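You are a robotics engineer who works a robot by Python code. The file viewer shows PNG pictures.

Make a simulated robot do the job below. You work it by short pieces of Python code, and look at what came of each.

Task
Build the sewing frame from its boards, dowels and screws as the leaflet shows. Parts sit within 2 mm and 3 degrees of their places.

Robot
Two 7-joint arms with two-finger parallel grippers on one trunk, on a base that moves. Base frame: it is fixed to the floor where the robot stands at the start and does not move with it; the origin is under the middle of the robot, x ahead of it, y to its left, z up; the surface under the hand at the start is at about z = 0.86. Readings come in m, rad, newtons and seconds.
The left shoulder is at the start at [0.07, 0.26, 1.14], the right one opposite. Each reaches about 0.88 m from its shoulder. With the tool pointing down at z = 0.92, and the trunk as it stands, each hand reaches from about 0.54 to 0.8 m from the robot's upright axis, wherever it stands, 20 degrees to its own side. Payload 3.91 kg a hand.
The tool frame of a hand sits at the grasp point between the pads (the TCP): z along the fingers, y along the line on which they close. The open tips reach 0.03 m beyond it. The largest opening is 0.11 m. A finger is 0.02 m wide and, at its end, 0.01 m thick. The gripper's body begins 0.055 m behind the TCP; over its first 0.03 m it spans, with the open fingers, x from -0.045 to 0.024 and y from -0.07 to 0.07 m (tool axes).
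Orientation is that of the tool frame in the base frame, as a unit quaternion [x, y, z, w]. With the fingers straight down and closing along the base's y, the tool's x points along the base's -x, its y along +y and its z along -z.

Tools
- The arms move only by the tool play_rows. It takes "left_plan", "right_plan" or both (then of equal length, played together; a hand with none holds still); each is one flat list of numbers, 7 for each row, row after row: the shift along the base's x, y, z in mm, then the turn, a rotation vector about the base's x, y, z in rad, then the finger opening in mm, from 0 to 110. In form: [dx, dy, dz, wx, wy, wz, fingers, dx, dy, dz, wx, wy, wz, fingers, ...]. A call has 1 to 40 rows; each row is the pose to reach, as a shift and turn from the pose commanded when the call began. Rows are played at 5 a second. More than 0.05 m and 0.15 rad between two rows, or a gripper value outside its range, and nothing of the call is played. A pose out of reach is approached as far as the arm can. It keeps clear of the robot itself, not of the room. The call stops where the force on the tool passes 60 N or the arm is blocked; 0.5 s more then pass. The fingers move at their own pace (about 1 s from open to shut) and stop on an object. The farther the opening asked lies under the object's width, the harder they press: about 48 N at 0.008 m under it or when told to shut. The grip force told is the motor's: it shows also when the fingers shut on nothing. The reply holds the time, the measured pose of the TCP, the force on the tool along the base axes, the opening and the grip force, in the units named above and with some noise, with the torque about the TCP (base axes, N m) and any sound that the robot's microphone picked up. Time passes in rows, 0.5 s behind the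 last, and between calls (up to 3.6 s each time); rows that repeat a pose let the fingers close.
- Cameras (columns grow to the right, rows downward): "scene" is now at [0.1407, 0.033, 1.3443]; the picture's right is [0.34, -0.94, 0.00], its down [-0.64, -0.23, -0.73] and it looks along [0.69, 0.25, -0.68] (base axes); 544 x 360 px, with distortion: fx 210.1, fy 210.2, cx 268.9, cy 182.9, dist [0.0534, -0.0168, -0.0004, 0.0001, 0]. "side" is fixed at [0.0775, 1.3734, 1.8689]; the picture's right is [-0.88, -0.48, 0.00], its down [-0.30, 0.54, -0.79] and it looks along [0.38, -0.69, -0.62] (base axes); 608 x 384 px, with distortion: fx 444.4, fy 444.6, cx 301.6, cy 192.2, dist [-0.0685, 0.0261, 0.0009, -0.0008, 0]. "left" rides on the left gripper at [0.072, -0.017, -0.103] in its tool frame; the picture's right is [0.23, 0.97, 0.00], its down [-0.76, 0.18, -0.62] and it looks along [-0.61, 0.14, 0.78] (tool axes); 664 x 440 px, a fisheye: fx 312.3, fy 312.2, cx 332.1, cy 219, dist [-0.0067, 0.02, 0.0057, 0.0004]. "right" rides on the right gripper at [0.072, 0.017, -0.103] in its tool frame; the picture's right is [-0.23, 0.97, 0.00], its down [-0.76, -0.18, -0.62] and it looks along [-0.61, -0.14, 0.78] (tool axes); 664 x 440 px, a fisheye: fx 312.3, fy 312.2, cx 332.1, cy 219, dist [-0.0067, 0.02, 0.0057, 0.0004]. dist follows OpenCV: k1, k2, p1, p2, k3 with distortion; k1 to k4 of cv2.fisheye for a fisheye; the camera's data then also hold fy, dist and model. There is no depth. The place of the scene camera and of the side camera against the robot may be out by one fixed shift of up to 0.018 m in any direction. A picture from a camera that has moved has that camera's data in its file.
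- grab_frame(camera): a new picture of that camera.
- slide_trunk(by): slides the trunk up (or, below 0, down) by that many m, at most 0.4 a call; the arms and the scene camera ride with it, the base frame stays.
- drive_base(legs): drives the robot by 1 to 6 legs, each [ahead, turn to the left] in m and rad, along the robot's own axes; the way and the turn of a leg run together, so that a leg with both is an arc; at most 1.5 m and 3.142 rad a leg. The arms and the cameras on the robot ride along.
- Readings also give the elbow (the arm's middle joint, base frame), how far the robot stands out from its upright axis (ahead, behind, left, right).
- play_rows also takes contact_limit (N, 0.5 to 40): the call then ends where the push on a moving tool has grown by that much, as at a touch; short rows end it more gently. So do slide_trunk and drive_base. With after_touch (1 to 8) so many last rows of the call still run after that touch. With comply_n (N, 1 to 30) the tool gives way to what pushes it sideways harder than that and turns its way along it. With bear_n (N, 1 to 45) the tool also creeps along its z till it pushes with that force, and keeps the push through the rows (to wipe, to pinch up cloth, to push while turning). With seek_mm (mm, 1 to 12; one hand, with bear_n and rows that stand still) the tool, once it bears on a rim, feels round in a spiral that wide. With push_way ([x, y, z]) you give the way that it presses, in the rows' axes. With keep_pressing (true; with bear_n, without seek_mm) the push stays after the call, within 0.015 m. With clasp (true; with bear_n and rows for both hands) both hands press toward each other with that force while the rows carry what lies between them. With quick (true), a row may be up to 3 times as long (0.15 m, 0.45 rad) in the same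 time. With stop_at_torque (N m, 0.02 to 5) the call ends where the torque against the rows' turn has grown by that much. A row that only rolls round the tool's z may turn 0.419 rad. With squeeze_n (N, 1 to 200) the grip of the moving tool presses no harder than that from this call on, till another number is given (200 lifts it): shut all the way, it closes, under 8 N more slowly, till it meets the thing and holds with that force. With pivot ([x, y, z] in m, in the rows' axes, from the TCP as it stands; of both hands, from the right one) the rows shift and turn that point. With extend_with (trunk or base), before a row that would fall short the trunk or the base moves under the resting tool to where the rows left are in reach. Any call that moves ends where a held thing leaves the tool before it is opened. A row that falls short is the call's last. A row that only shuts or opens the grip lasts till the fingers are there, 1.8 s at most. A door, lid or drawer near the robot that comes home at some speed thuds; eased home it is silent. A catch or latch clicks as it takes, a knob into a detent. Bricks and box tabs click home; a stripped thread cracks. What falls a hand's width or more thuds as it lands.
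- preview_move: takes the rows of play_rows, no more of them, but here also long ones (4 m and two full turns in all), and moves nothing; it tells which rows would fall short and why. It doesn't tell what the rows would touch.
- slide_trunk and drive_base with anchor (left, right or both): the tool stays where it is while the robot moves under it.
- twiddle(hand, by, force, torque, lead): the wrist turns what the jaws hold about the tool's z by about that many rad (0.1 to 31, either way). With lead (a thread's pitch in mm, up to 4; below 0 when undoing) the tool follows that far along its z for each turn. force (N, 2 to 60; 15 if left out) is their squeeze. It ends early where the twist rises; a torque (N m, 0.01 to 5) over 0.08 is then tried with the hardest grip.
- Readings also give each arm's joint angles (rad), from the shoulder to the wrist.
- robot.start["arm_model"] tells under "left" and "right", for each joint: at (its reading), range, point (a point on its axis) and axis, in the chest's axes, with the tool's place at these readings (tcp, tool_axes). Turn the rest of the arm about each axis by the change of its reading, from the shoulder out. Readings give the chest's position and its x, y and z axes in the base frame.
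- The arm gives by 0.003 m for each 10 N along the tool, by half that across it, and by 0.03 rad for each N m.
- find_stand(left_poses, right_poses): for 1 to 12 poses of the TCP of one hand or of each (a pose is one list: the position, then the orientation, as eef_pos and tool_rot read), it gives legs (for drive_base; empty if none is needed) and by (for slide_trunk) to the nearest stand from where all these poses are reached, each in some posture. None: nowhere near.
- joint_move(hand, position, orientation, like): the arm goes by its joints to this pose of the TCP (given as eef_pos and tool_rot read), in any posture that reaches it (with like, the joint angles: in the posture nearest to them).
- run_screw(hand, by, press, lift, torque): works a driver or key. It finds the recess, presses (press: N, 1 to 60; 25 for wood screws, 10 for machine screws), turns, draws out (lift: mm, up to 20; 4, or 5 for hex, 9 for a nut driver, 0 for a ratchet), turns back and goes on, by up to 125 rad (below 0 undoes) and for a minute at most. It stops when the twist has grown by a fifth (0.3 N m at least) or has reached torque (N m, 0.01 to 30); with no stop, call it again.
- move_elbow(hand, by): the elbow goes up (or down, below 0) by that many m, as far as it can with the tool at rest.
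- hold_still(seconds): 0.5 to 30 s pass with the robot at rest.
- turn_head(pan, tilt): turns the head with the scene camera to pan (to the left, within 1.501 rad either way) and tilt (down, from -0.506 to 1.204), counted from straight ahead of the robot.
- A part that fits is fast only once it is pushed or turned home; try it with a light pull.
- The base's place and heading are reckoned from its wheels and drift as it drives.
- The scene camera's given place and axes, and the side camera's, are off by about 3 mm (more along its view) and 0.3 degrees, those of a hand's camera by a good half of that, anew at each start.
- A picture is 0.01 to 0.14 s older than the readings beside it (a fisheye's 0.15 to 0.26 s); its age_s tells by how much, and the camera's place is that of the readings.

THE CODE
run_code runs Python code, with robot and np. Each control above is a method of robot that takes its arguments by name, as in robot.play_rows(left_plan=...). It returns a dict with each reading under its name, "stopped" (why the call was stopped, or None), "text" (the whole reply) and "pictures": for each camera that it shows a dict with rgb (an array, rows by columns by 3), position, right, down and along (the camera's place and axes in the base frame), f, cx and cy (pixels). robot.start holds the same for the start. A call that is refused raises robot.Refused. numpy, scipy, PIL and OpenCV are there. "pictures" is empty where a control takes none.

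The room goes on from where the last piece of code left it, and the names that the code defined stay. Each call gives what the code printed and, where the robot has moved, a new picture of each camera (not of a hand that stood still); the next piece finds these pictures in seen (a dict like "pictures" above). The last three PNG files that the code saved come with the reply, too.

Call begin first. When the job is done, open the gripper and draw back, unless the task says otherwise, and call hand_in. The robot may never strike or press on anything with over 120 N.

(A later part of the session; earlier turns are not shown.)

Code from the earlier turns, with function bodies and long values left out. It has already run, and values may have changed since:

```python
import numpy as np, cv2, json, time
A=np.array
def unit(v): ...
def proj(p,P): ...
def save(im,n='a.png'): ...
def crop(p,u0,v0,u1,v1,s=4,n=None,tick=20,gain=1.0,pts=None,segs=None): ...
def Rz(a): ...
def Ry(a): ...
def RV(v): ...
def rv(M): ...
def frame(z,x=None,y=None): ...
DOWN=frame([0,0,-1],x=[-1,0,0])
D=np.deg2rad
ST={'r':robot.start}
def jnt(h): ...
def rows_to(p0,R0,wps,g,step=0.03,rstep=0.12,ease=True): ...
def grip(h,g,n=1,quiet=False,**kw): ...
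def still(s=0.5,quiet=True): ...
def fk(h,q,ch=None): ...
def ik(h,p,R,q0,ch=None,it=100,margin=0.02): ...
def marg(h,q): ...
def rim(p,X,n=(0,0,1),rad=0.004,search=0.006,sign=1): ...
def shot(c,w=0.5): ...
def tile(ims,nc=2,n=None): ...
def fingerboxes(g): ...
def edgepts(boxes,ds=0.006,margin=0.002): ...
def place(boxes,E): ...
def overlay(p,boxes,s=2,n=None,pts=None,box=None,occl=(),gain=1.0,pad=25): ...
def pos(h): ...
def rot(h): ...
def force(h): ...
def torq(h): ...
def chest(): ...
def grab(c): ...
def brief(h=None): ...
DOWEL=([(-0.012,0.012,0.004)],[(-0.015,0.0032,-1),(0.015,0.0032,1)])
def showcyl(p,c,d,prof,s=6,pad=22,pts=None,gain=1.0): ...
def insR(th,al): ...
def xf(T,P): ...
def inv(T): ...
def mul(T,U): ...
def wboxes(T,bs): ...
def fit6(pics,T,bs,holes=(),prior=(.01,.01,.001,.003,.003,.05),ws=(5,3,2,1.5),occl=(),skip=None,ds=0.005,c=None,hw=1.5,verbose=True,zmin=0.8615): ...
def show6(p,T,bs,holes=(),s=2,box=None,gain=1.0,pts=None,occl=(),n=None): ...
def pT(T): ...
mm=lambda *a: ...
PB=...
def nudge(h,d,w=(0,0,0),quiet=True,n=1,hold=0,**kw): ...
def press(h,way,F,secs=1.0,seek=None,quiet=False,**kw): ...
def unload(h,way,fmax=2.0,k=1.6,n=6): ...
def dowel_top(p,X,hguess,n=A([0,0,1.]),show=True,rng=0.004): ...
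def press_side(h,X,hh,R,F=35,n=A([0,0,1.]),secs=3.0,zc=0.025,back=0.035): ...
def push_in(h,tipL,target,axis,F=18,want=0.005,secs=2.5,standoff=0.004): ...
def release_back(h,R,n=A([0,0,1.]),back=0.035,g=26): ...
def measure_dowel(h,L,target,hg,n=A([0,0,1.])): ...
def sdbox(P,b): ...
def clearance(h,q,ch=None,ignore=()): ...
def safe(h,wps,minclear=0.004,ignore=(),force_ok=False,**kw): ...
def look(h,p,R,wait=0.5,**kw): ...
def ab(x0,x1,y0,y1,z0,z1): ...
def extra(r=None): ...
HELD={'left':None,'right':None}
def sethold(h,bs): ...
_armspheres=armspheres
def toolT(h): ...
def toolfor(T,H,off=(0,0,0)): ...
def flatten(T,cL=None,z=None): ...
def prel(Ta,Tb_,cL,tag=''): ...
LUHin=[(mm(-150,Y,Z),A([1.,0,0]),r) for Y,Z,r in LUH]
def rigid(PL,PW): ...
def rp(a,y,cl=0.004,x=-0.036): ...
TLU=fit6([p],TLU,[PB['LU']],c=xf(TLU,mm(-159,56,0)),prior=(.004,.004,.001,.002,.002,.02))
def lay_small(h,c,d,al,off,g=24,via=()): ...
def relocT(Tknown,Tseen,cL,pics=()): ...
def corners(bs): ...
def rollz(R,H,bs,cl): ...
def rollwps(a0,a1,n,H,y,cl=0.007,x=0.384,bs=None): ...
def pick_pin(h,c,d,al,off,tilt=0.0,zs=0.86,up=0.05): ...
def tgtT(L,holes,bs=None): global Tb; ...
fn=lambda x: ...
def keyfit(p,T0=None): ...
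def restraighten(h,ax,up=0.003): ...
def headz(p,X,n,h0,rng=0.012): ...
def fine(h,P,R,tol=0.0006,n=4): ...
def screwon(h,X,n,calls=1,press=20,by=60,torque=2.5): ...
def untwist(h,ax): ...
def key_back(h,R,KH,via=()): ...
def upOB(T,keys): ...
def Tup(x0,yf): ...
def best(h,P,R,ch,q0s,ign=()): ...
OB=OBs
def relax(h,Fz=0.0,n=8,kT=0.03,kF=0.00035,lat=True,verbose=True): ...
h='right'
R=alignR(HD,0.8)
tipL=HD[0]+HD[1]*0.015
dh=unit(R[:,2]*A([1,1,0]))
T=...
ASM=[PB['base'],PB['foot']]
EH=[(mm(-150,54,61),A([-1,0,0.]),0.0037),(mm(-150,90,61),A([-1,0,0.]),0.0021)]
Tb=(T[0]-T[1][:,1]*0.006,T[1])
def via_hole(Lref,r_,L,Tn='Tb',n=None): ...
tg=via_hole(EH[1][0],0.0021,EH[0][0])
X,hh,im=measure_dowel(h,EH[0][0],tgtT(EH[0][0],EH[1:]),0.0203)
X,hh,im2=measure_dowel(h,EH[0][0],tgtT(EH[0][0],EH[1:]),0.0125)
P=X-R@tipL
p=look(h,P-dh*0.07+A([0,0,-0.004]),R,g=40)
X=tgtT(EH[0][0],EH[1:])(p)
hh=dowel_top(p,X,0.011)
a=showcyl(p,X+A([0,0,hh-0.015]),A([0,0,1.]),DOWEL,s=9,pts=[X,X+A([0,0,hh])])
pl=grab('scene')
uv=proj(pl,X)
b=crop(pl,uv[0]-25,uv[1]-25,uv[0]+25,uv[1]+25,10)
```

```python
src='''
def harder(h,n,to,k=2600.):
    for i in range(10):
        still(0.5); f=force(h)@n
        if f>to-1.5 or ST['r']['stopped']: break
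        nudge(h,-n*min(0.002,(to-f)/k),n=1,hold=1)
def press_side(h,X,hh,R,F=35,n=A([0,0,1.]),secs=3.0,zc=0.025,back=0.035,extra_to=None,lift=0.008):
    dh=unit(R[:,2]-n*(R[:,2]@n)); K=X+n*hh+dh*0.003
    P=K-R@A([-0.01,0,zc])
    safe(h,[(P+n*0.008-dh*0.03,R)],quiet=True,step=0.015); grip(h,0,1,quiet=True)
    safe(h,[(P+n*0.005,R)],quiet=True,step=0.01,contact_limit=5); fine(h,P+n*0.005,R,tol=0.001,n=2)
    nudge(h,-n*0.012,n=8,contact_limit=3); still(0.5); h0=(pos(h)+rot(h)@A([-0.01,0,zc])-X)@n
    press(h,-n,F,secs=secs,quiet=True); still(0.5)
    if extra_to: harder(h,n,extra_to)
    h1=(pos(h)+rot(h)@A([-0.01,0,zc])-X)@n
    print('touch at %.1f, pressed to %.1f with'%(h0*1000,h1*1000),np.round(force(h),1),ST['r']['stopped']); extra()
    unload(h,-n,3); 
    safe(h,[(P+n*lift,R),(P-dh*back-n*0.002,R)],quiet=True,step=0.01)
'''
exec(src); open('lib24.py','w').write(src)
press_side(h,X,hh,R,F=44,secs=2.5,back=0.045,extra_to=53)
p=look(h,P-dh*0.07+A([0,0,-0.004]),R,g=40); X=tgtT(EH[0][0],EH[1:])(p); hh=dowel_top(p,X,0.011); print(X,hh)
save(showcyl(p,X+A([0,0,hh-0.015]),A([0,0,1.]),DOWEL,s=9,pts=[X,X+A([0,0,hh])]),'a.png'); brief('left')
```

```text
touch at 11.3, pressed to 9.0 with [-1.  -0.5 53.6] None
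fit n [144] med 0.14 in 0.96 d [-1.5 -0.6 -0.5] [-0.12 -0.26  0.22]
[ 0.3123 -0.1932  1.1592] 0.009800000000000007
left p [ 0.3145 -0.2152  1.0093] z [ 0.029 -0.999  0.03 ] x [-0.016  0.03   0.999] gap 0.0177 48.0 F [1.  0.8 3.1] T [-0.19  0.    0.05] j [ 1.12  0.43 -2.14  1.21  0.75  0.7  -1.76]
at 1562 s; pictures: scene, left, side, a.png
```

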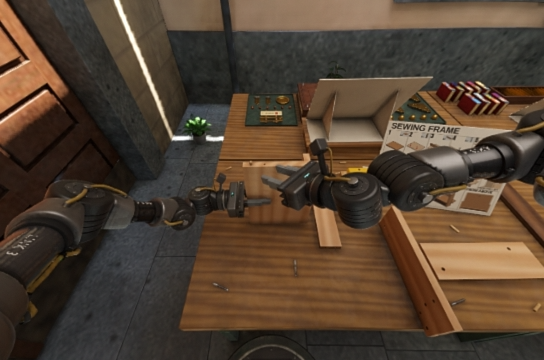

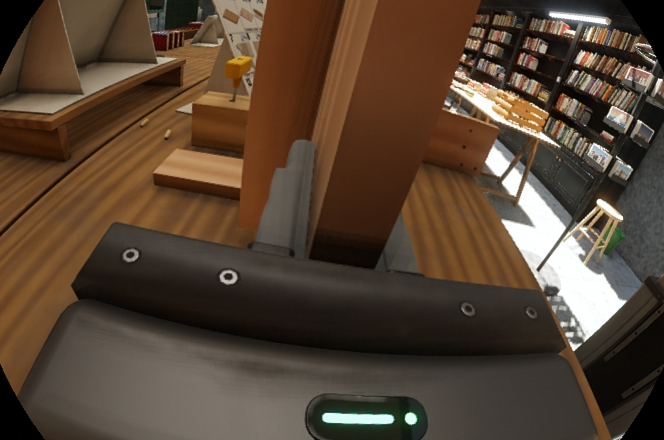

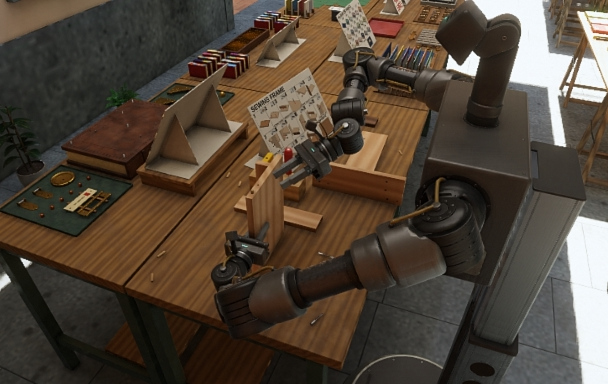

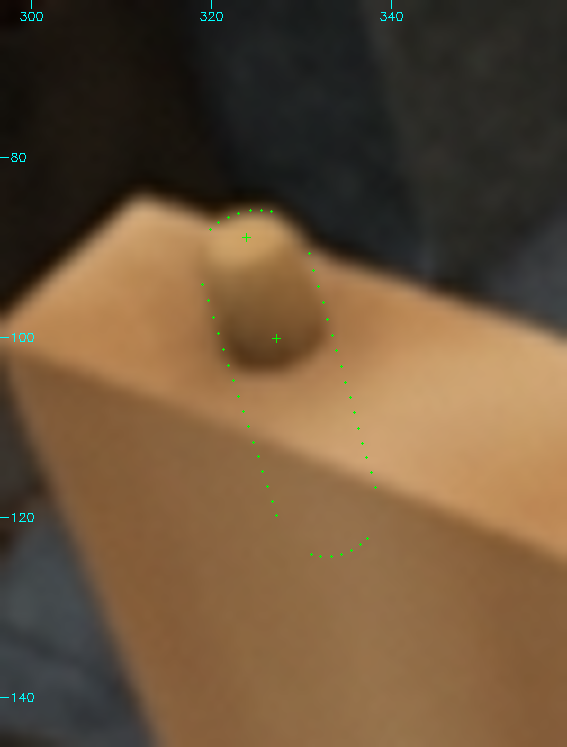

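```python
src='''
def selfclear(h,q,bs,ch=None):
    """held boxes (tool frame) against own arm and trunk"""
    ch=ch or chest(); tp,tR,P,Ax=fk(h,q,ch); S,el=_armspheres(h,q,ch); wb=wboxes((tp,tR),bs); best=(9,'')
    for Pp,r,part in S:
        if part in('body','camera'): continue
        for b in wb:
            d=sdbox(Pp,b).min()-r
            if d<best[0]: best=(d,part)
    pts=xf((tp,tR),place(bs,edgepts(bs,0.02,0.0001))[0])
    for name,b in (('trunk',ab(-0.15,0.15,-0.19,0.19,-0.45,0.3)),('shoulders',ab(-0.1,0.16,-0.36,0.36,-0.12,0.12))):
        d=sdbox(pts,(ch[0]+ch[1]@b[0],ch[1],b[2])).min()
        if d<best[0]: best=(d,name)
    return best
def trace(h,wps,bs=None,q0=None,start=None,ch=None,ignore=()):
    p0,R0=start or toolT(h); q=A(jnt(h) if q0 is None else q0,float); ch=ch or chest(); old=HELD[h]
    if bs is not None: sethold(h,bs)
    for P,R in wps:
        worst=(9,'',''); sc=(9,''); err=0; mg=9; ez=9
        for p,Rr in rows_to(p0,R0,[(P,R)],0,0.025,0.12):
            q,e=ik(h,p,Rr,q,ch,40,0.01); err=max(err,e); c,el=clearance(h,q,ch,ignore); mg=min(mg,marg(h,q).min()); ez=min(ez,el[2])
            if c[0]<worst[0]: worst=c
            if bs is not None: sc=min(sc,selfclear(h,q,bs,ch))
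        print(np.round(P,3),np.round(q,2),'e%.3f m%.2f elb%.2f'%(err,mg,ez),'%.3f %s %s'%worst,'| self %.3f %s'%sc); p0,R0=P,R
    HELD[h]=old; return q
'''
exec(src); open('lib25.py','w').write(src)
be=D(38); GL=(mm(-159,103,105),frame([0,-np.cos(be),-np.sin(be)],x=[0,np.sin(be),-np.cos(be)]))
HL=inv(GL); LUB=wboxes(HL,[PB['LU']])
Pp,Rp=mul(TLU,GL); print(Pp,Rp)
upOB(Tb,('base','foot'))
wp1=[(A([0.20,-0.36,1.24]),insR(0.8,D(50))),(A([0.20,-0.55,1.15]),Rz(np.pi)@DOWN),(A([0.18,-0.63,1.10]),Ry(0.3)@Rz(np.pi/2)@DOWN),(Pp+A([0,0,0.09]),Rp),(Pp,Rp)]
q=trace(h,wp1,ignore=('LU',))
Pt,Rt=mul(Tb,GL); print(Pt,Rt)
OBk=OB.pop('LU')
wp2=[(Pp+A([0,0,0.05]),Rp),(A([0.14,-0.60,1.14]),Rp),(A([0.16,-0.56,1.18]),Rz(np.pi/2)@Rp),(A([0.22,-0.50,1.22]),Rz(np.pi)@Rp),(Pt+A([0,-0.12,0.07]),Rt),(Pt+A([0,0,0.03]),Rt),(Pt+A([0,0,0.001]),Rt)]
trace(h,wp2,LUB,q,(Pp,Rp)); OB['LU']=OBk
```

```text
[ 0.0862 -0.6532  0.9628] [[-0.7882 -0.0234 -0.6149]
 [-0.0184  0.9997 -0.0144]
 [ 0.6151  0.     -0.7885]]
[ 0.2  -0.36  1.24] [ 2.54  0.35 -2.56  2.5  -0.21 -0.38 -0.61] e0.003 m0.01 elb1.41 0.076 body base | self 9.000 
[ 0.2  -0.55  1.15] [ 2.34  0.6  -2.56  2.24 -0.83  0.21 -0.15] e0.001 m0.01 elb1.56 0.137 body base | self 9.000 
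[ 0.18 -0.63  1.1 ] [ 2.16  0.75 -2.56  2.01 -1.05  0.43  1.07] e0.000 m0.01 elb1.49 0.118 body red | self 9.000 
[ 0.086 -0.653  1.053] [ 1.95  0.79 -2.56  2.   -1.18  0.53  2.53] e0.000 m0.01 elb1.43 0.120 body red | self 9.000 
[ 0.086 -0.653  0.963] [ 1.7   0.73 -2.56  1.84 -1.06  0.43  2.49] e0.000 m0.01 elb1.37 0.100 forearm red | self 9.000 
[ 0.2698 -0.2436  1.1678] [[ 0.807   0.0102  0.5905]
 [-0.5905 -0.      0.807 ]
 [ 0.0083 -0.9999  0.006 ]]
[ 0.086 -0.653  1.013] [ 1.83  0.77 -2.55  1.94 -1.13  0.48  2.52] e0.000 m0.01 elb1.39 0.025 held table | self 0.047 wrist
[ 0.14 -0.6   1.14] [ 2.09  0.64 -2.45  1.94 -1.27  0.79  2.57] e0.000 m0.03 elb1.42 0.006 held red | self 0.047 wrist
[ 0.16 -0.56  1.18] [ 2.22  0.18 -2.35  2.39 -1.34  0.28  1.84] e0.000 m0.11 elb1.50 -0.010 held red | self 0.047 wrist
[ 0.22 -0.5   1.22] [ 2.51  0.42 -2.56  2.5  -0.75 -0.43  0.16] e0.030 m0.01 elb1.57 0.052 held red | self 0.047 wrist
[ 0.27  -0.364  1.238] [ 1.58  0.9  -2.23  2.33  0.67 -0.34 -0.46] e0.020 m0.01 elb1.34 -0.006 held base | self 0.047 wrist
[ 0.27  -0.244  1.198] [ 1.38  0.53 -2.12  2.2   0.82 -0.57 -0.62] e0.000 m0.19 elb1.28 0.018 camera base | self 0.047 wrist
[ 0.27  -0.244  1.169] [ 1.32  0.52 -2.14  2.15  0.86 -0.51 -0.66] e0.000 m0.34 elb1.25 0.002 held base | self 0.047 wrist
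at 1562 s; pictures: none, as the robot has not moved
```

```python
wp1=[(A([0.27,-0.36,1.25]),insR(0.8,D(55))),(A([0.24,-0.58,1.16]),Rz(np.pi)@DOWN),(A([0.20,-0.64,1.11]),Ry(0.3)@Rz(np.pi/2)@DOWN),(Pp+A([0,0,0.09]),Rp),(Pp,Rp)]
q=trace(h,wp1,ignore=('LU',))
OBk=OB.pop('LU'); xt_=Rt[:,0]
wp2=[(Pp+A([0,0,0.10]),Rp),(A([0.15,-0.63,1.17]),Rz(0.35)@Ry(0.3)@DOWN),(A([0.21,-0.60,1.23]),Rz(1.3)@DOWN),(A([0.27,-0.48,1.27]),Rz(2.51)@DOWN),(A([0.32,-0.34,1.32]),RV(xt_*0.7)@Rz(2.51)@DOWN),(Pt+A([0.03,-0.0,0.09]),RV(xt_*-0.3)@Rt),(Pt+A([0,0,0.03]),Rt),(Pt+A([0,0,0.001]),Rt)]
print(np.round(RV(xt_*np.pi/2)@Rz(2.51)@DOWN-Rt,2).tolist())
trace(h,wp2,LUB,q,(Pp,Rp)); OB['LU']=OBk
```

```text
[ 0.27 -0.36  1.25] [ 2.21  0.56 -2.02  2.24 -0.77 -0.1  -0.69] e0.000 m0.12 elb1.41 0.066 body base | self 9.000 
[ 0.24 -0.58  1.16] [ 2.22  0.74 -2.33  2.06 -1.11  0.28 -0.35] e0.000 m0.24 elb1.52 0.127 body base | self 9.000 
[ 0.2  -0.64  1.11] [ 2.07  0.81 -2.36  1.9  -1.25  0.44  0.96] e0.000 m0.21 elb1.47 0.113 body red | self 9.000 
[ 0.086 -0.653  1.053] [ 1.85  0.86 -2.36  1.99 -1.35  0.5   2.51] e0.000 m0.12 elb1.41 0.115 body red | self 9.000 
[ 0.086 -0.653  0.963] [ 1.62  0.79 -2.39  1.82 -1.21  0.39  2.46] e0.000 m0.15 elb1.35 0.100 forearm red | self 9.000 
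[[0.0, -0.0, -0.01], [0.01, -0.0, 0.0], [0.0, -0.0, -0.01]]
[ 0.086 -0.653  1.063] [ 1.87  0.87 -2.36  2.01 -1.36  0.52  2.51] e0.000 m0.10 elb1.36 0.025 held table | self 0.047 wrist
[ 0.15 -0.63  1.17] [ 2.19  0.86 -2.23  2.17 -1.43  0.46  2.38] e0.000 m0.04 elb1.43 0.008 held red | self 0.047 wrist
[ 0.21 -0.6   1.23] [ 2.32  0.86 -2.14  2.13 -1.35  0.41  1.46] e0.000 m0.04 elb1.50 0.078 held base | self 0.047 wrist
[ 0.27 -0.48  1.27] [ 2.29  0.5  -2.09  1.89 -1.25  0.55  0.38] e0.000 m0.13 elb1.53 0.094 held base | self 0.047 wrist
[ 0.32 -0.34  1.32] [ 2.16  0.59 -1.83  1.99 -0.82  0.11  0.61] e0.000 m0.28 elb1.53 0.011 held base | self 0.047 wrist
[ 0.3   -0.244  1.258] [ 1.65  0.59 -1.76  2.21 -0.19 -0.65  0.18] e0.000 m0.31 elb1.38 0.057 body base | self 0.047 wrist
[ 0.27  -0.244  1.198] [ 1.11  0.61 -1.7   2.21  0.48 -0.55 -0.66] e0.000 m0.28 elb1.21 0.018 camera base | self 0.047 wrist
[ 0.27  -0.244  1.169] [ 1.05  0.6  -1.72  2.16  0.52 -0.49 -0.71] e0.000 m0.33 elb1.19 0.002 held base | self 0.047 wrist
at 1562 s; pictures: none, as the robot has not moved
```

```python
def resquare(h,T,L,xdir,zL,g=23):
    grip(h,g,2,quiet=True); still(0.5)
    p=shot(h); T=fit6([p],T,ASM,c=pos(h),prior=(.002,.002,.0005,.003,.01,.02))
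    Pg=xf(T,L); Rq=frame(T[1]@A(zL,float),x=xdir); fine(h,Pg,Rq,n=3); grip(h,0,2); return T
Tb=flatten(Tb,mm(150,137,61),0.86); Tl=resquare('left',Tb,mm(0,77,61),[0,0,1],[0,1,0]); prel(Tb,Tl,mm(-150,54,61)); upOB(Tl,('base','foot'))
safe(h,[(pos(h)+A([0,-0.01,0.05]),rot(h))]+wp1[:4],g=40,quiet=True); brief(h)
p=shot(h); T=fit6([p],TLU,[PB['LU']],LUHin,c=xf(TLU,mm(-159,103,105)),prior=(.005,.005,.001,.005,.003,.02)); prel(TLU,T,mm(-159,103,105)); show6(p,T,[PB['LU']],LUHin,n='a.png');
```

```text
fit n [77] med 0.09 in 1.00 d [ 0.2  1.6 -0. ] [-0.    0.03  0.55]
left p [ 0.3163 -0.2147  1.0105] z [ 0.043 -0.999  0.002] x [0.    0.002 1.   ] gap 0.018 48.0 F [ 0.5 -0.1  0.3] T [-0.05 -0.07  0.18] j [ 1.14  0.44 -2.16  1.25  0.73  0.66 -1.76]
 off [ 0.03  1.64 -0.  ] turn deg [-0.    0.03  0.55]
Traceback (most recent call last):
  File "code163", line 6, in <module>
    safe(h,[(pos(h)+A([0,-0.01,0.05]),rot(h))]+wp1[:4],g=40,quiet=True); brief(h)
    ~~~~^^^^^^^^^^^^^^^^^^^^^^^^^^^^^^^^^^^^^^^^^^^^^^^^^^^^^^^^^^^^^^^
Exception: right hand would fall short: row 5 (row 5: joint 3, 7 at its end (1 is at the shoulder); short by 0.028 m and 1.065 rad; another posture of the arm reaches the last pose; with extend_with the robot looks for a place from which the rows are in reach)
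at 1567 s; pictures: scene, left, side
```

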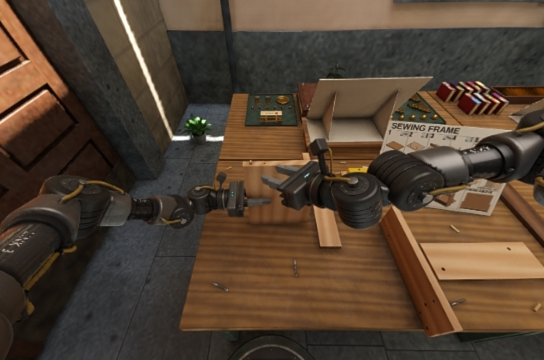

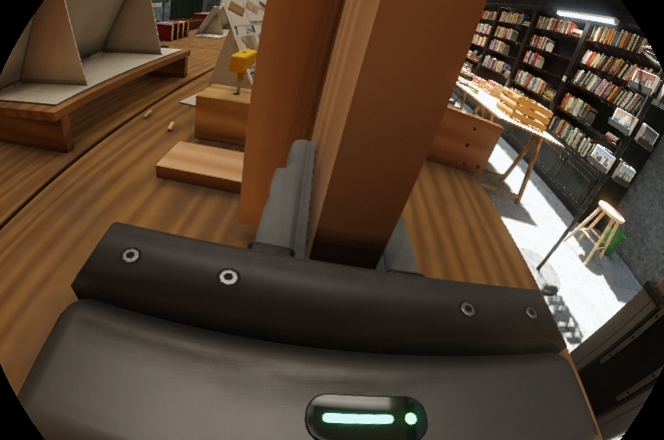

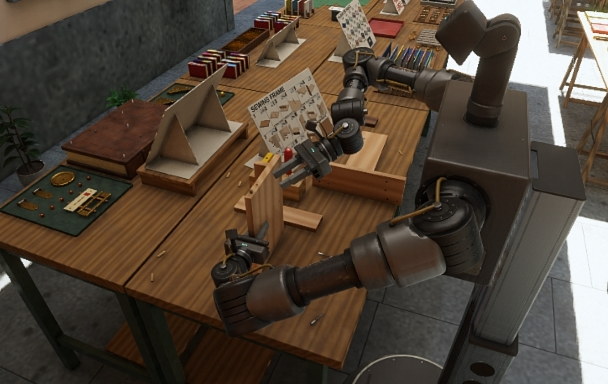

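```python
def legs(h,wps,**kw):
    for w in wps: r=safe(h,[w],quiet=True,**kw)
    return r
Tb=Tl
legs(h,[(pos(h)+A([0,-0.01,0.05]),rot(h))]+wp1[:4],g=40); brief(h)
p=shot(h); T=fit6([p],TLU,[PB['LU']],LUHin,c=xf(TLU,mm(-159,103,105)),prior=(.005,.005,.001,.005,.003,.02)); prel(TLU,T,mm(-159,103,105)); show6(p,T,[PB['LU']],LUHin,n='a.png');
```

```text
right p [ 0.0868 -0.6539  1.0509] z [-0.619 -0.014 -0.785] x [-0.785 -0.02   0.619] gap 0.0403 0.1 F [-0.2  0.5 -1.1] T [ 0.    0.02 -0.01] j [ 1.81  0.87 -2.31  1.98 -1.38  0.5   2.49]
fit n [72] med 0.16 in 0.92 d [ 1.7 -0.9  0.2] [-0.07 -0.    0.28]
 off [ 1.74 -0.91  0.22] turn deg [-0.07 -0.    0.28]
at 1579 s; pictures: scene, right, left, side, a.png
```

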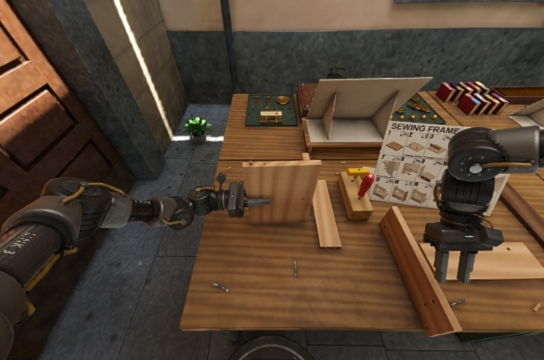

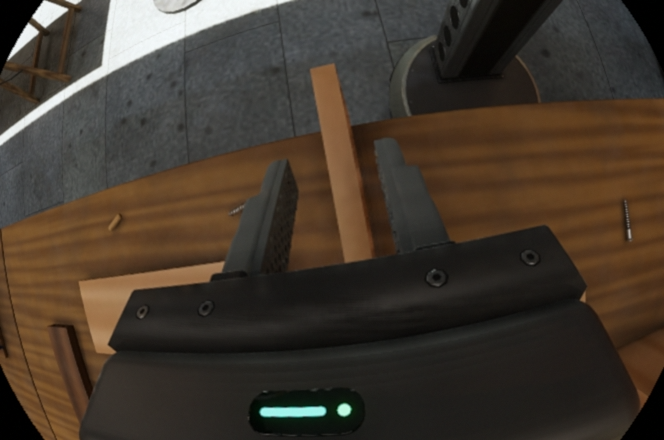

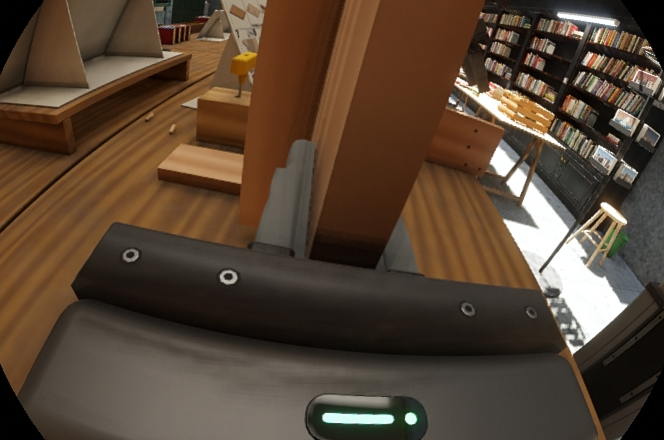

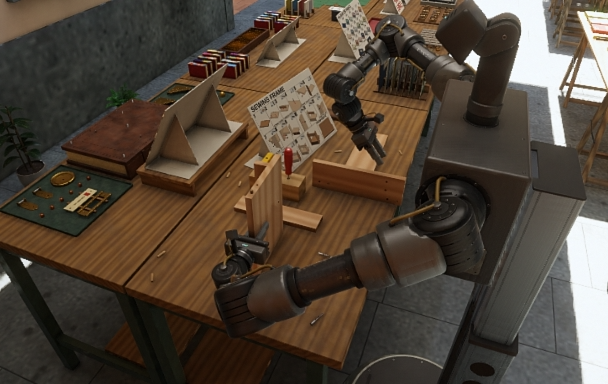

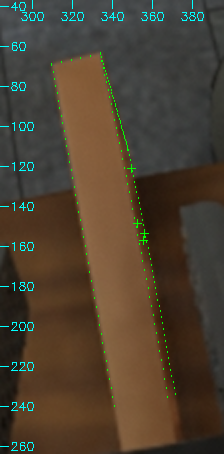

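```python
TLU=flatten(T,mm(-159,0,165),0.86); Pp,Rp=mul(TLU,GL)
fine(h,Pp+A([0,0,0.045]),Rp,tol=0.001,n=3)
r=safe(h,[(Pp,Rp)],step=0.004,contact_limit=2.5,quiet=True,ignore=('LU',)); print(r['stopped']); fine(h,Pp,Rp,tol=0.001,n=2); brief(h)
grip(h,0,2); OB.pop('LU'); HL=mul(inv(toolT(h)),TLU)
nudge(h,[0,0,0.012],n=4); still(0.5); brief(h); nudge(h,[0,0,0.05],n=5)
p=shot(h); T=fit6([p],mul(toolT(h),HL),[PB['LU']],LUHin,c=pos(h),prior=(.002,.002,.002,.01,.02,.01)); HL=mul(inv(toolT(h)),T); print(pT(inv(HL))); print(pT(GL))
LUB=wboxes(HL,[PB['LU']]); sethold(h,LUB); show6(p,T,[PB['LU']],LUHin,s=3,n='a.png');
```

```text
None
right p [ 0.0887 -0.6545  0.9637] z [-0.616 -0.021 -0.788] x [-0.787 -0.022  0.616] gap 0.0403 0.0 F [1.  0.1 0.4] T [-0.01  0.   -0.02] j [ 1.59  0.8  -2.34  1.8  -1.24  0.38  2.44]
right p [ 0.0871 -0.6534  0.9621] z [-0.616 -0.021 -0.788] x [-0.787 -0.022  0.616] gap 0.0177 48.3 F [-0.1  0.3  0.1] T [ 0.05 -0.08 -0.08] j [ 1.59  0.8  -2.34  1.8  -1.24  0.38  2.44]
right p [ 0.0888 -0.6543  0.9756] z [-0.614 -0.018 -0.789] x [-0.788 -0.021  0.615] gap 0.0177 48.4 F [-0.   0.4 -4.5] T [-0.02  0.29  0.  ] j [ 1.64  0.81 -2.35  1.84 -1.25  0.39  2.46]
fit n [57] med 0.06 in 1.00 d [0.  1.2 0. ] [-0.18  0.01  0.14]
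o [-0.1594  0.1021  0.104 ] X [ 0.0003  0.6161 -0.7876] Y [1.     0.0003 0.0006] Z [ 0.0006 -0.7876 -0.6161]
o [-0.159  0.103  0.105] X [ 0.      0.6157 -0.788 ] Y [1. 0. 0.] Z [ 0.     -0.788  -0.6157]
at 1590 s; pictures: scene, right, side, a.png
```

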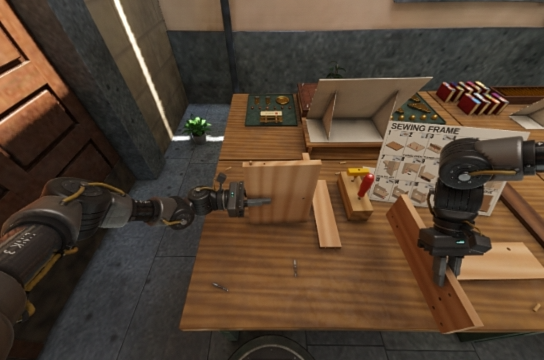

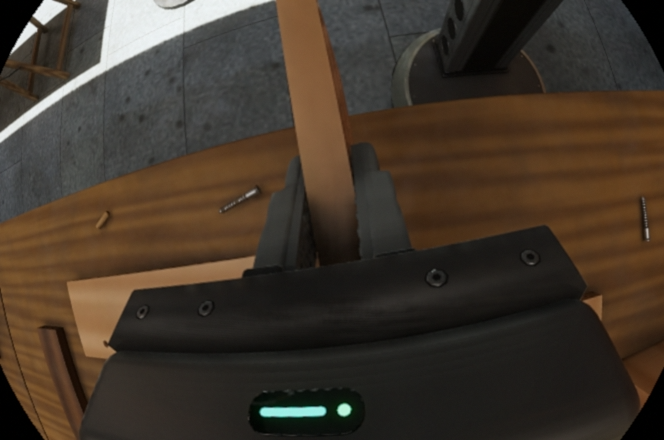

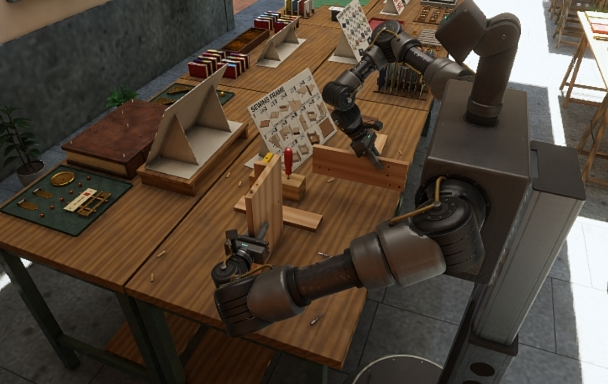

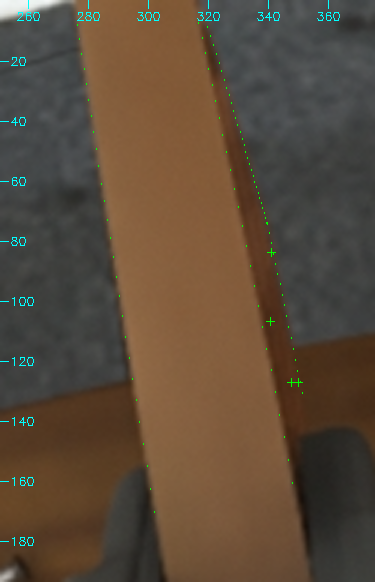

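```python
Pt,Rt=toolfor(Tb,HL); xt_=Rt[:,0]; ya=np.arctan2(xt_[1],xt_[0])+np.pi
wp2=[(Pp+A([0,-0.01,0.14]),Rp),(A([0.13,-0.65,1.17]),Rz(0.2)@Ry(0.3)@DOWN),(A([0.21,-0.61,1.23]),Rz(1.3)@DOWN),(A([0.27,-0.48,1.29]),Rz(ya)@DOWN),(A([0.32,-0.35,1.34]),RV(xt_*0.7)@Rz(ya)@DOWN),(Pt+A([0.03,-0.0,0.10]),RV(xt_*-0.3)@Rt),(Pt+A([0,0,0.04]),Rt)]
trace(h,wp2,LUB)
legs(h,wp2,rstep=0.08,step=0.02); brief(h)
p=shot(h); X=tgtT(mm(-150,54,61),EH[1:])(p); print(X); show6(p,Tb,ASM,EH,s=3,n='a.png',box=(200,0,560,260));
```

```text
[ 0.088 -0.664  1.103] [ 1.97  0.9  -2.35  2.03 -1.46  0.58  2.47] e0.000 m0.01 elb1.40 0.042 held block | self 0.046 wrist
[ 0.13 -0.65  1.17] [ 2.22  0.96 -2.24  2.21 -1.46  0.46  2.48] e0.000 m0.01 elb1.45 0.044 held red | self 0.046 wrist
[ 0.21 -0.61  1.23] [ 2.32  0.89 -2.14  2.13 -1.37  0.4   1.42] e0.000 m0.01 elb1.49 0.092 held red | self 0.046 wrist
[ 0.27 -0.48  1.29] [ 2.32  0.5  -2.07  1.87 -1.28  0.59  0.35] e0.000 m0.11 elb1.53 0.100 held base | self 0.046 wrist
[ 0.32 -0.35  1.34] [ 2.19  0.62 -1.81  1.97 -0.84  0.16  0.6 ] e0.000 m0.26 elb1.54 0.021 held base | self 0.046 wrist
[ 0.304 -0.241  1.269] [ 1.68  0.58 -1.75  2.19 -0.23 -0.62  0.23] e0.000 m0.33 elb1.39 0.066 body base | self 0.046 wrist
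[ 0.274 -0.241  1.209] [ 1.15  0.61 -1.7   2.21  0.44 -0.56 -0.6 ] e0.000 m0.29 elb1.22 0.023 camera base | self 0.046 wrist
right p [ 0.2744 -0.2429  1.2093] z [0.581 0.814 0.002] x [ 0.814 -0.581 -0.002] gap 0.0177 48.4 F [ 0.2  1.3 -4. ] T [-0.2  -0.26  0.01] j [ 1.2   0.61 -1.78  2.2   0.5  -0.55 -0.59]
fit n [77] med 0.14 in 0.96 d [ 0.4 -1.5 -0.8] [-0.02 -0.15 -0.19]
[ 0.3158 -0.1931  1.1592]
at 1608 s; pictures: scene, right, left, side, a.png
```

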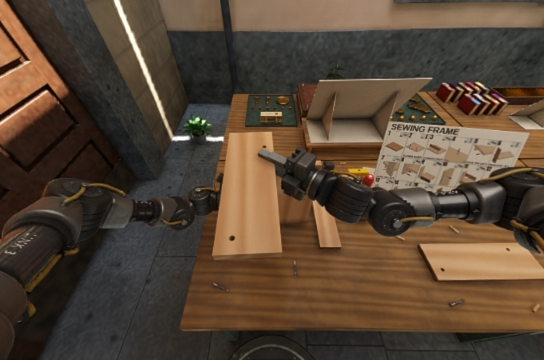

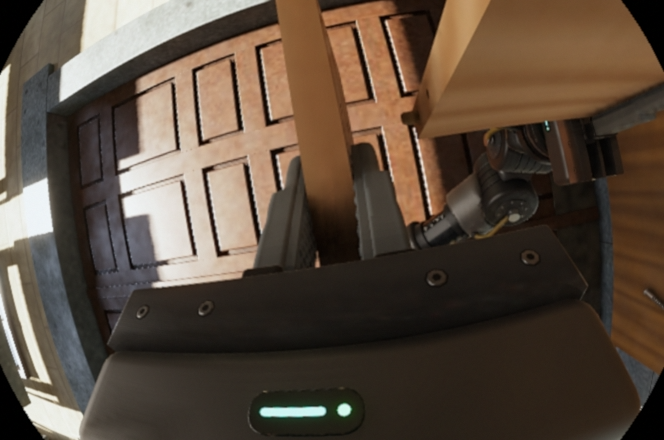

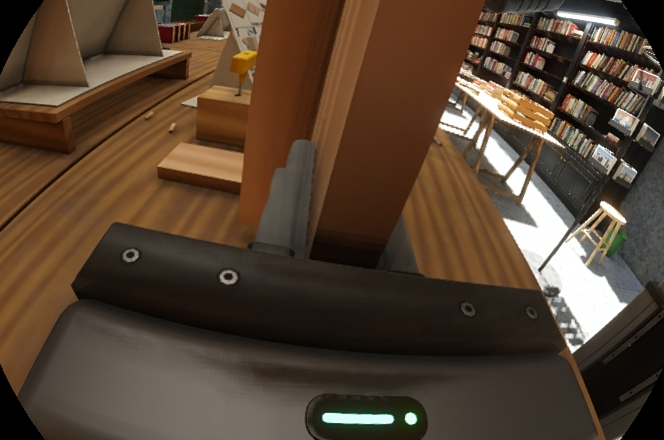

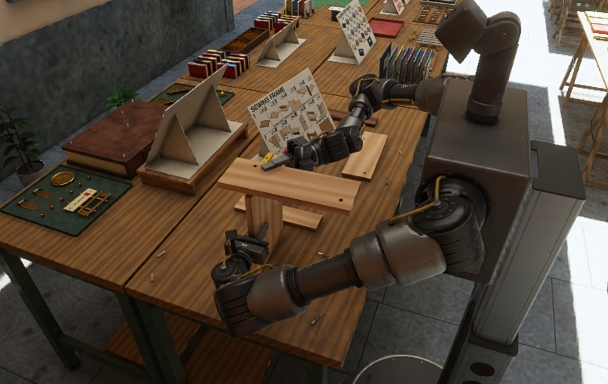

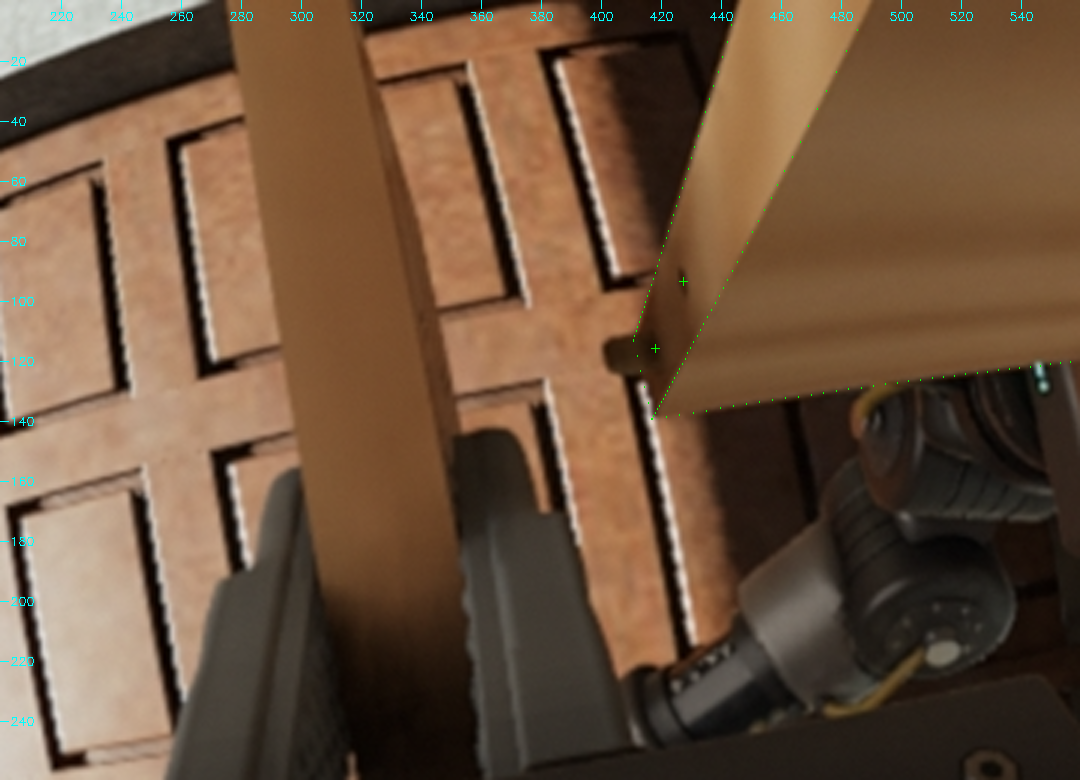

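```python
DL=mm(-150,54,61)
def align_part(h,H,L,up,n=4,tol=0.0005,fitf=None,verbose=True):
    """bring the held part to its place on Tb, raised by up"""
    for i in range(n):
        p=shot(h); X=fitf(p); Th=mul((p['tp'],p['tR']),H)
        d=X+A(up)-xf(Th,L); w=rv(Tb[1]@Th[1].T)
        if verbose: print('   err',np.round(d*1000,2),np.round(np.rad2deg(w),2))
        if np.linalg.norm(d[:2])<tol and abs(d[2])<0.001 and np.linalg.norm(w)<0.005: break
        if i<n-1:
            c=xf(Th,L); dp=d+(RV(w)-np.eye(3))@(p['tp']-c)
            nudge(h,dp,w,n=max(2,int(np.linalg.norm(d)/0.006)+1),hold=1)
    return p,d,w
fb=tgtT(DL,[])
p,d,w=align_part(h,HL,DL,[0,0,0.0135],n=5,fitf=fb)
show6(p,Tb,ASM,EH,s=5,n='a.png',box=(290,20,450,180),pts=[xf(mul(toolT(h),HL),DL)]); brief(h)
```

```text
fit n [78] med 0.11 in 0.92 d [-0.   0.7  0.1] [-0.   -0.1  -0.05]
   err [ -0.55   0.9  -27.28] [-0.2  -0.21 -0.43]
fit n [72] med 0.15 in 0.89 d [-1.7  0.1 -0.1] [ 0.08 -0.1  -0.44]
   err [ 0.45 -0.4   0.73] [ 0.3   0.03 -0.43]
fit n [72] med 0.12 in 0.89 d [ 0.  -0.1  0.2] [-0.   -0.13 -0.15]
   err [ 0.23 -0.28  0.2 ] [ 0.05 -0.13  0.  ]
right p [ 0.2717 -0.2415  1.1812] z [0.597 0.802 0.001] x [ 0.802 -0.597  0.005] gap 0.0177 48.3 F [ 0.2  0.1 -4.7] T [-0.22 -0.28 -0.01] j [ 1.13  0.59 -1.8   2.16  0.58 -0.52 -0.68]
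at 1611 s; pictures: scene, right, left, side, a.png
```

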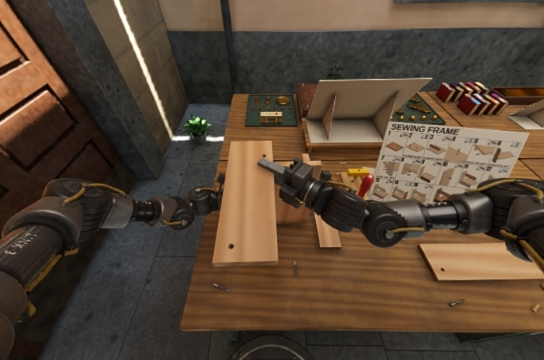

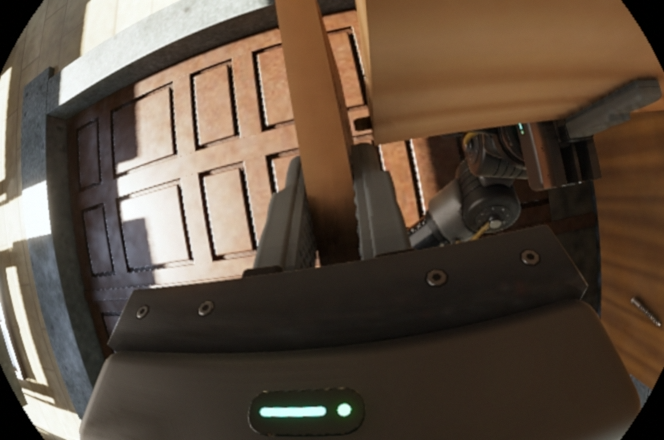

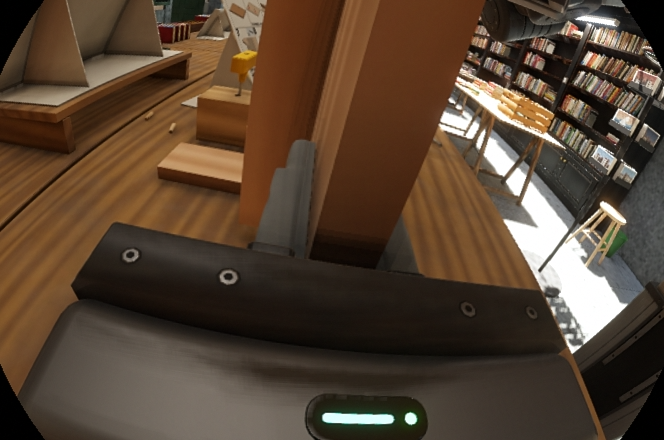

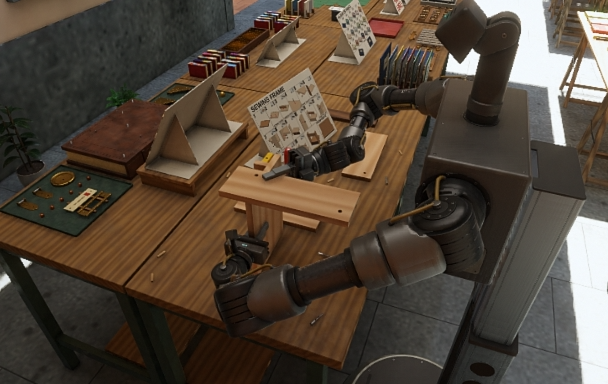

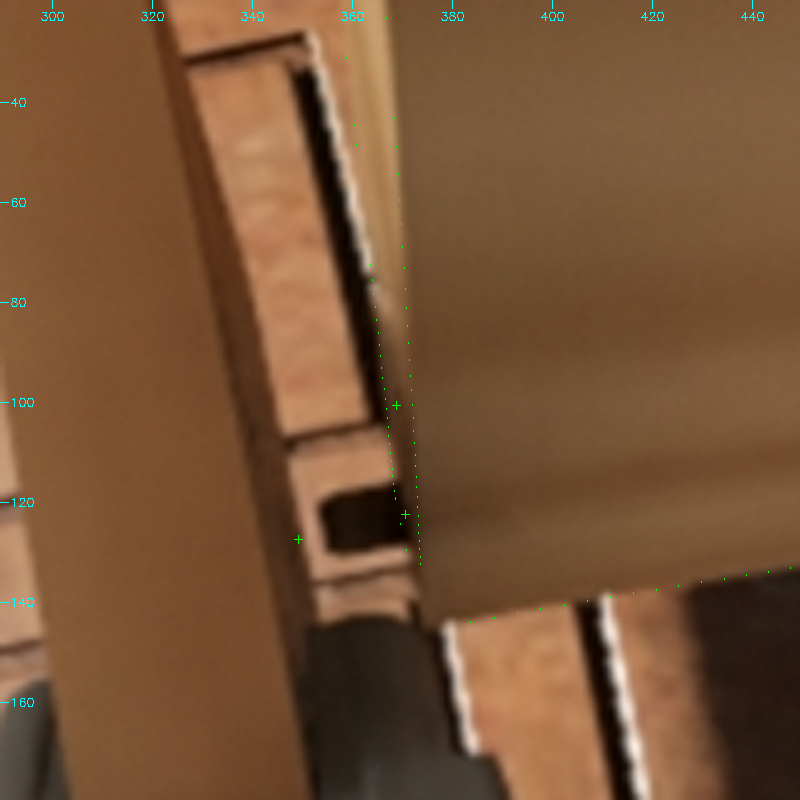

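```python
def gapL(h,H,L): return np.round((xf(mul(toolT(h),H),L)-xf(Tb,L))*1000,1)
F0=force(h); T0_=torq(h)
for i in range(7):
    nudge(h,[0,0,-0.0017],n=2); still(0.5); print(gapL(h,HL,DL),np.round(force(h)-F0,1),np.round(torq(h)-T0_,2),'L',np.round(force('left'),1)); extra()
    if (force(h)-F0)[2]>7: break
p=shot(h); crop(p,290,20,450,180,5,'a.png');
```

```text
[ 1.   1.2 11.8] [-0.4 -0.2  0.1] [ 0.04 -0.01 -0.01] L [2.6 0.1 1.1]
[ 0.4 -1.4  9.7] [-0.1 -0.1  0.3] [ 0.03 -0.    0.  ] L [2.2 0.2 0.7]
[1.5 0.3 9. ] [-0.4 -0.6 -0.1] [0.02 0.01 0.02] L [1.9 0.1 0.5]
[0.3 0.8 6.8] [-0.4 -0.7  0.4] [0.01 0.05 0.05] L [1.7 0.5 0.1]
[1.9 0.4 5.8] [-0.1 -0.6  3.3] [ 0.12 -0.06  0.05] L [1.2 0.8 0.4]
[ 0.5 -1.   4.4] [-0.3 -0.4  4.9] [ 0.18 -0.06  0.1 ] L [ 1.8  0.5 -0.1]
[ 0.1 -0.8  4.3] [-0.3 -0.1  7.3] [ 0.26 -0.17 -0.01] L [1.7 0.6 0.3]
at 1621 s; pictures: scene, right, left, side, a.png
```

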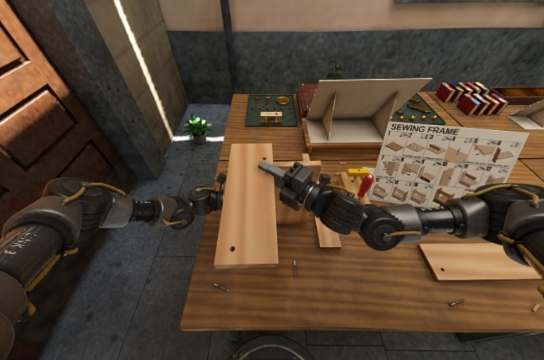

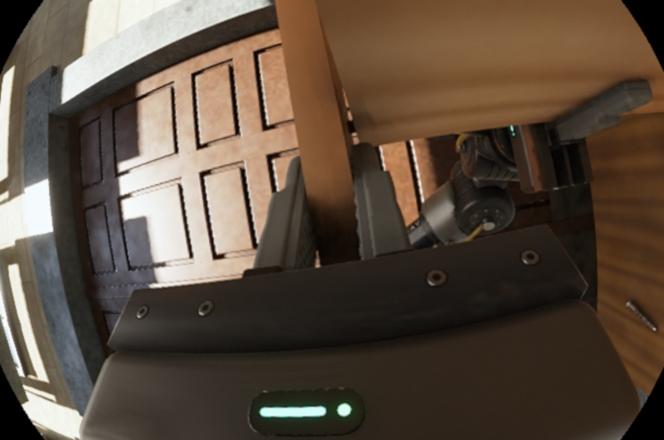

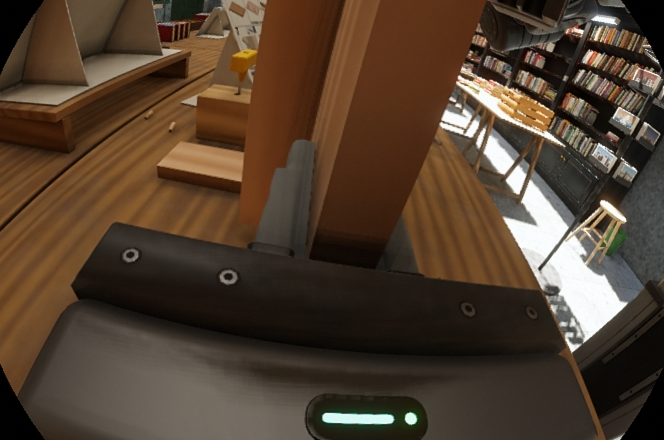

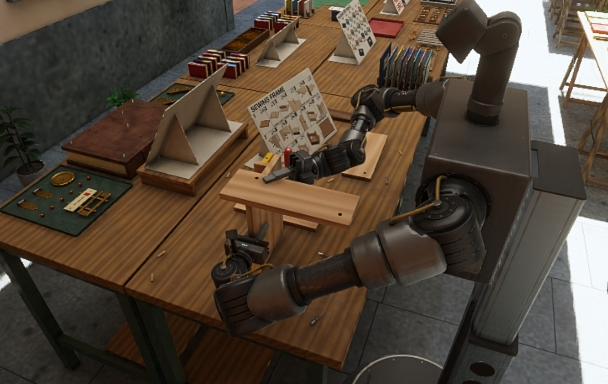

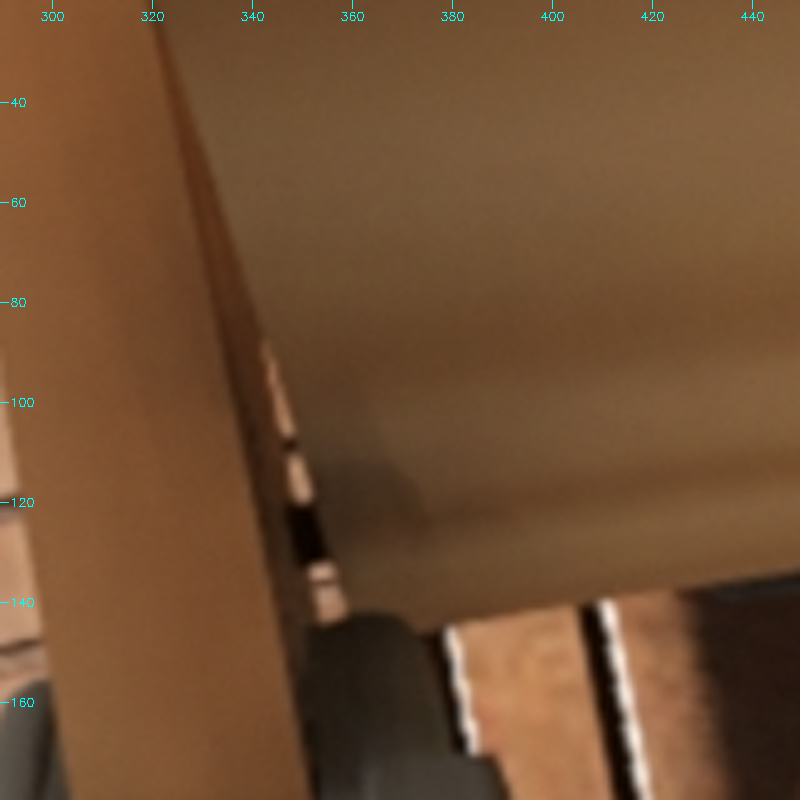

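```python
yaw=lambda T:np.rad2deg(np.arctan2(T[1][0,1],-T[1][1,1]))
pl=shot('left'); Tl=fit6([pl],Tl,ASM,c=pos('left'),prior=(.002,.002,.0005,.003,.01,.03)); Th=mul(toolT(h),HL)
print('base by left',yaw(Tl),'tool',np.rad2deg(rot('left')[0,2]),'base by right',yaw(Tb),'LU by hand',yaw(Th))
LUHo=[(mm(-168,90,61),A([-1,0,0.]),0.005),(mm(-168,28.2,301.6),A([-1,0,0.]),0.005)]
q=grab('scene'); sh_=A([0.004,-0.006,0.004])
oc=[(pos(h)+rot(h)@c,rot(h),hs) for c,R,hs in fingerboxes(0.018)]+wboxes(toolT(h),[ab(-0.05,0.11,-0.08,0.08,-0.3,-0.05)])
T1=fit6([q],Th,[PB['LU']],LUHo,c=xf(Th,DL),prior=(.01,.01,.01,.002,.002,.03),ws=(6,4,2,1.5),occl=oc)
T2=fit6([q],(Tl[0]+xf(T1,DL)-xf(Th,DL),Tl[1]),ASM,c=xf(T1,DL),prior=(.002,.002,.002,.002,.002,.03),ws=(2,1.5),occl=oc+wboxes(T1,[PB['LU']]))
print('scene',yaw(T1),yaw(T2)); save(overlay(q,wboxes(T1,[PB['LU']])+wboxes(T2,ASM),5),'a.png')
```

```text
fit n [80] med 0.08 in 0.99 d [0.  0.2 0. ] [ 0.01 -0.41  0.11]
base by left 2.464491197894875 tool 2.561506985544138 base by right 1.5160367594541775 LU by hand 1.479406787057562
fit n [218] med 0.11 in 0.96 d [ 4.5 -4.8  6.8] [-0.   -0.04  0.44]
fit n [14] med 0.26 in 0.86 d [ 0.2  0.  -0. ] [ 0.   -0.01  0.16]
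scene 1.917849474325756 2.626332617504815
at 1622 s; pictures: scene, side, a.png
```

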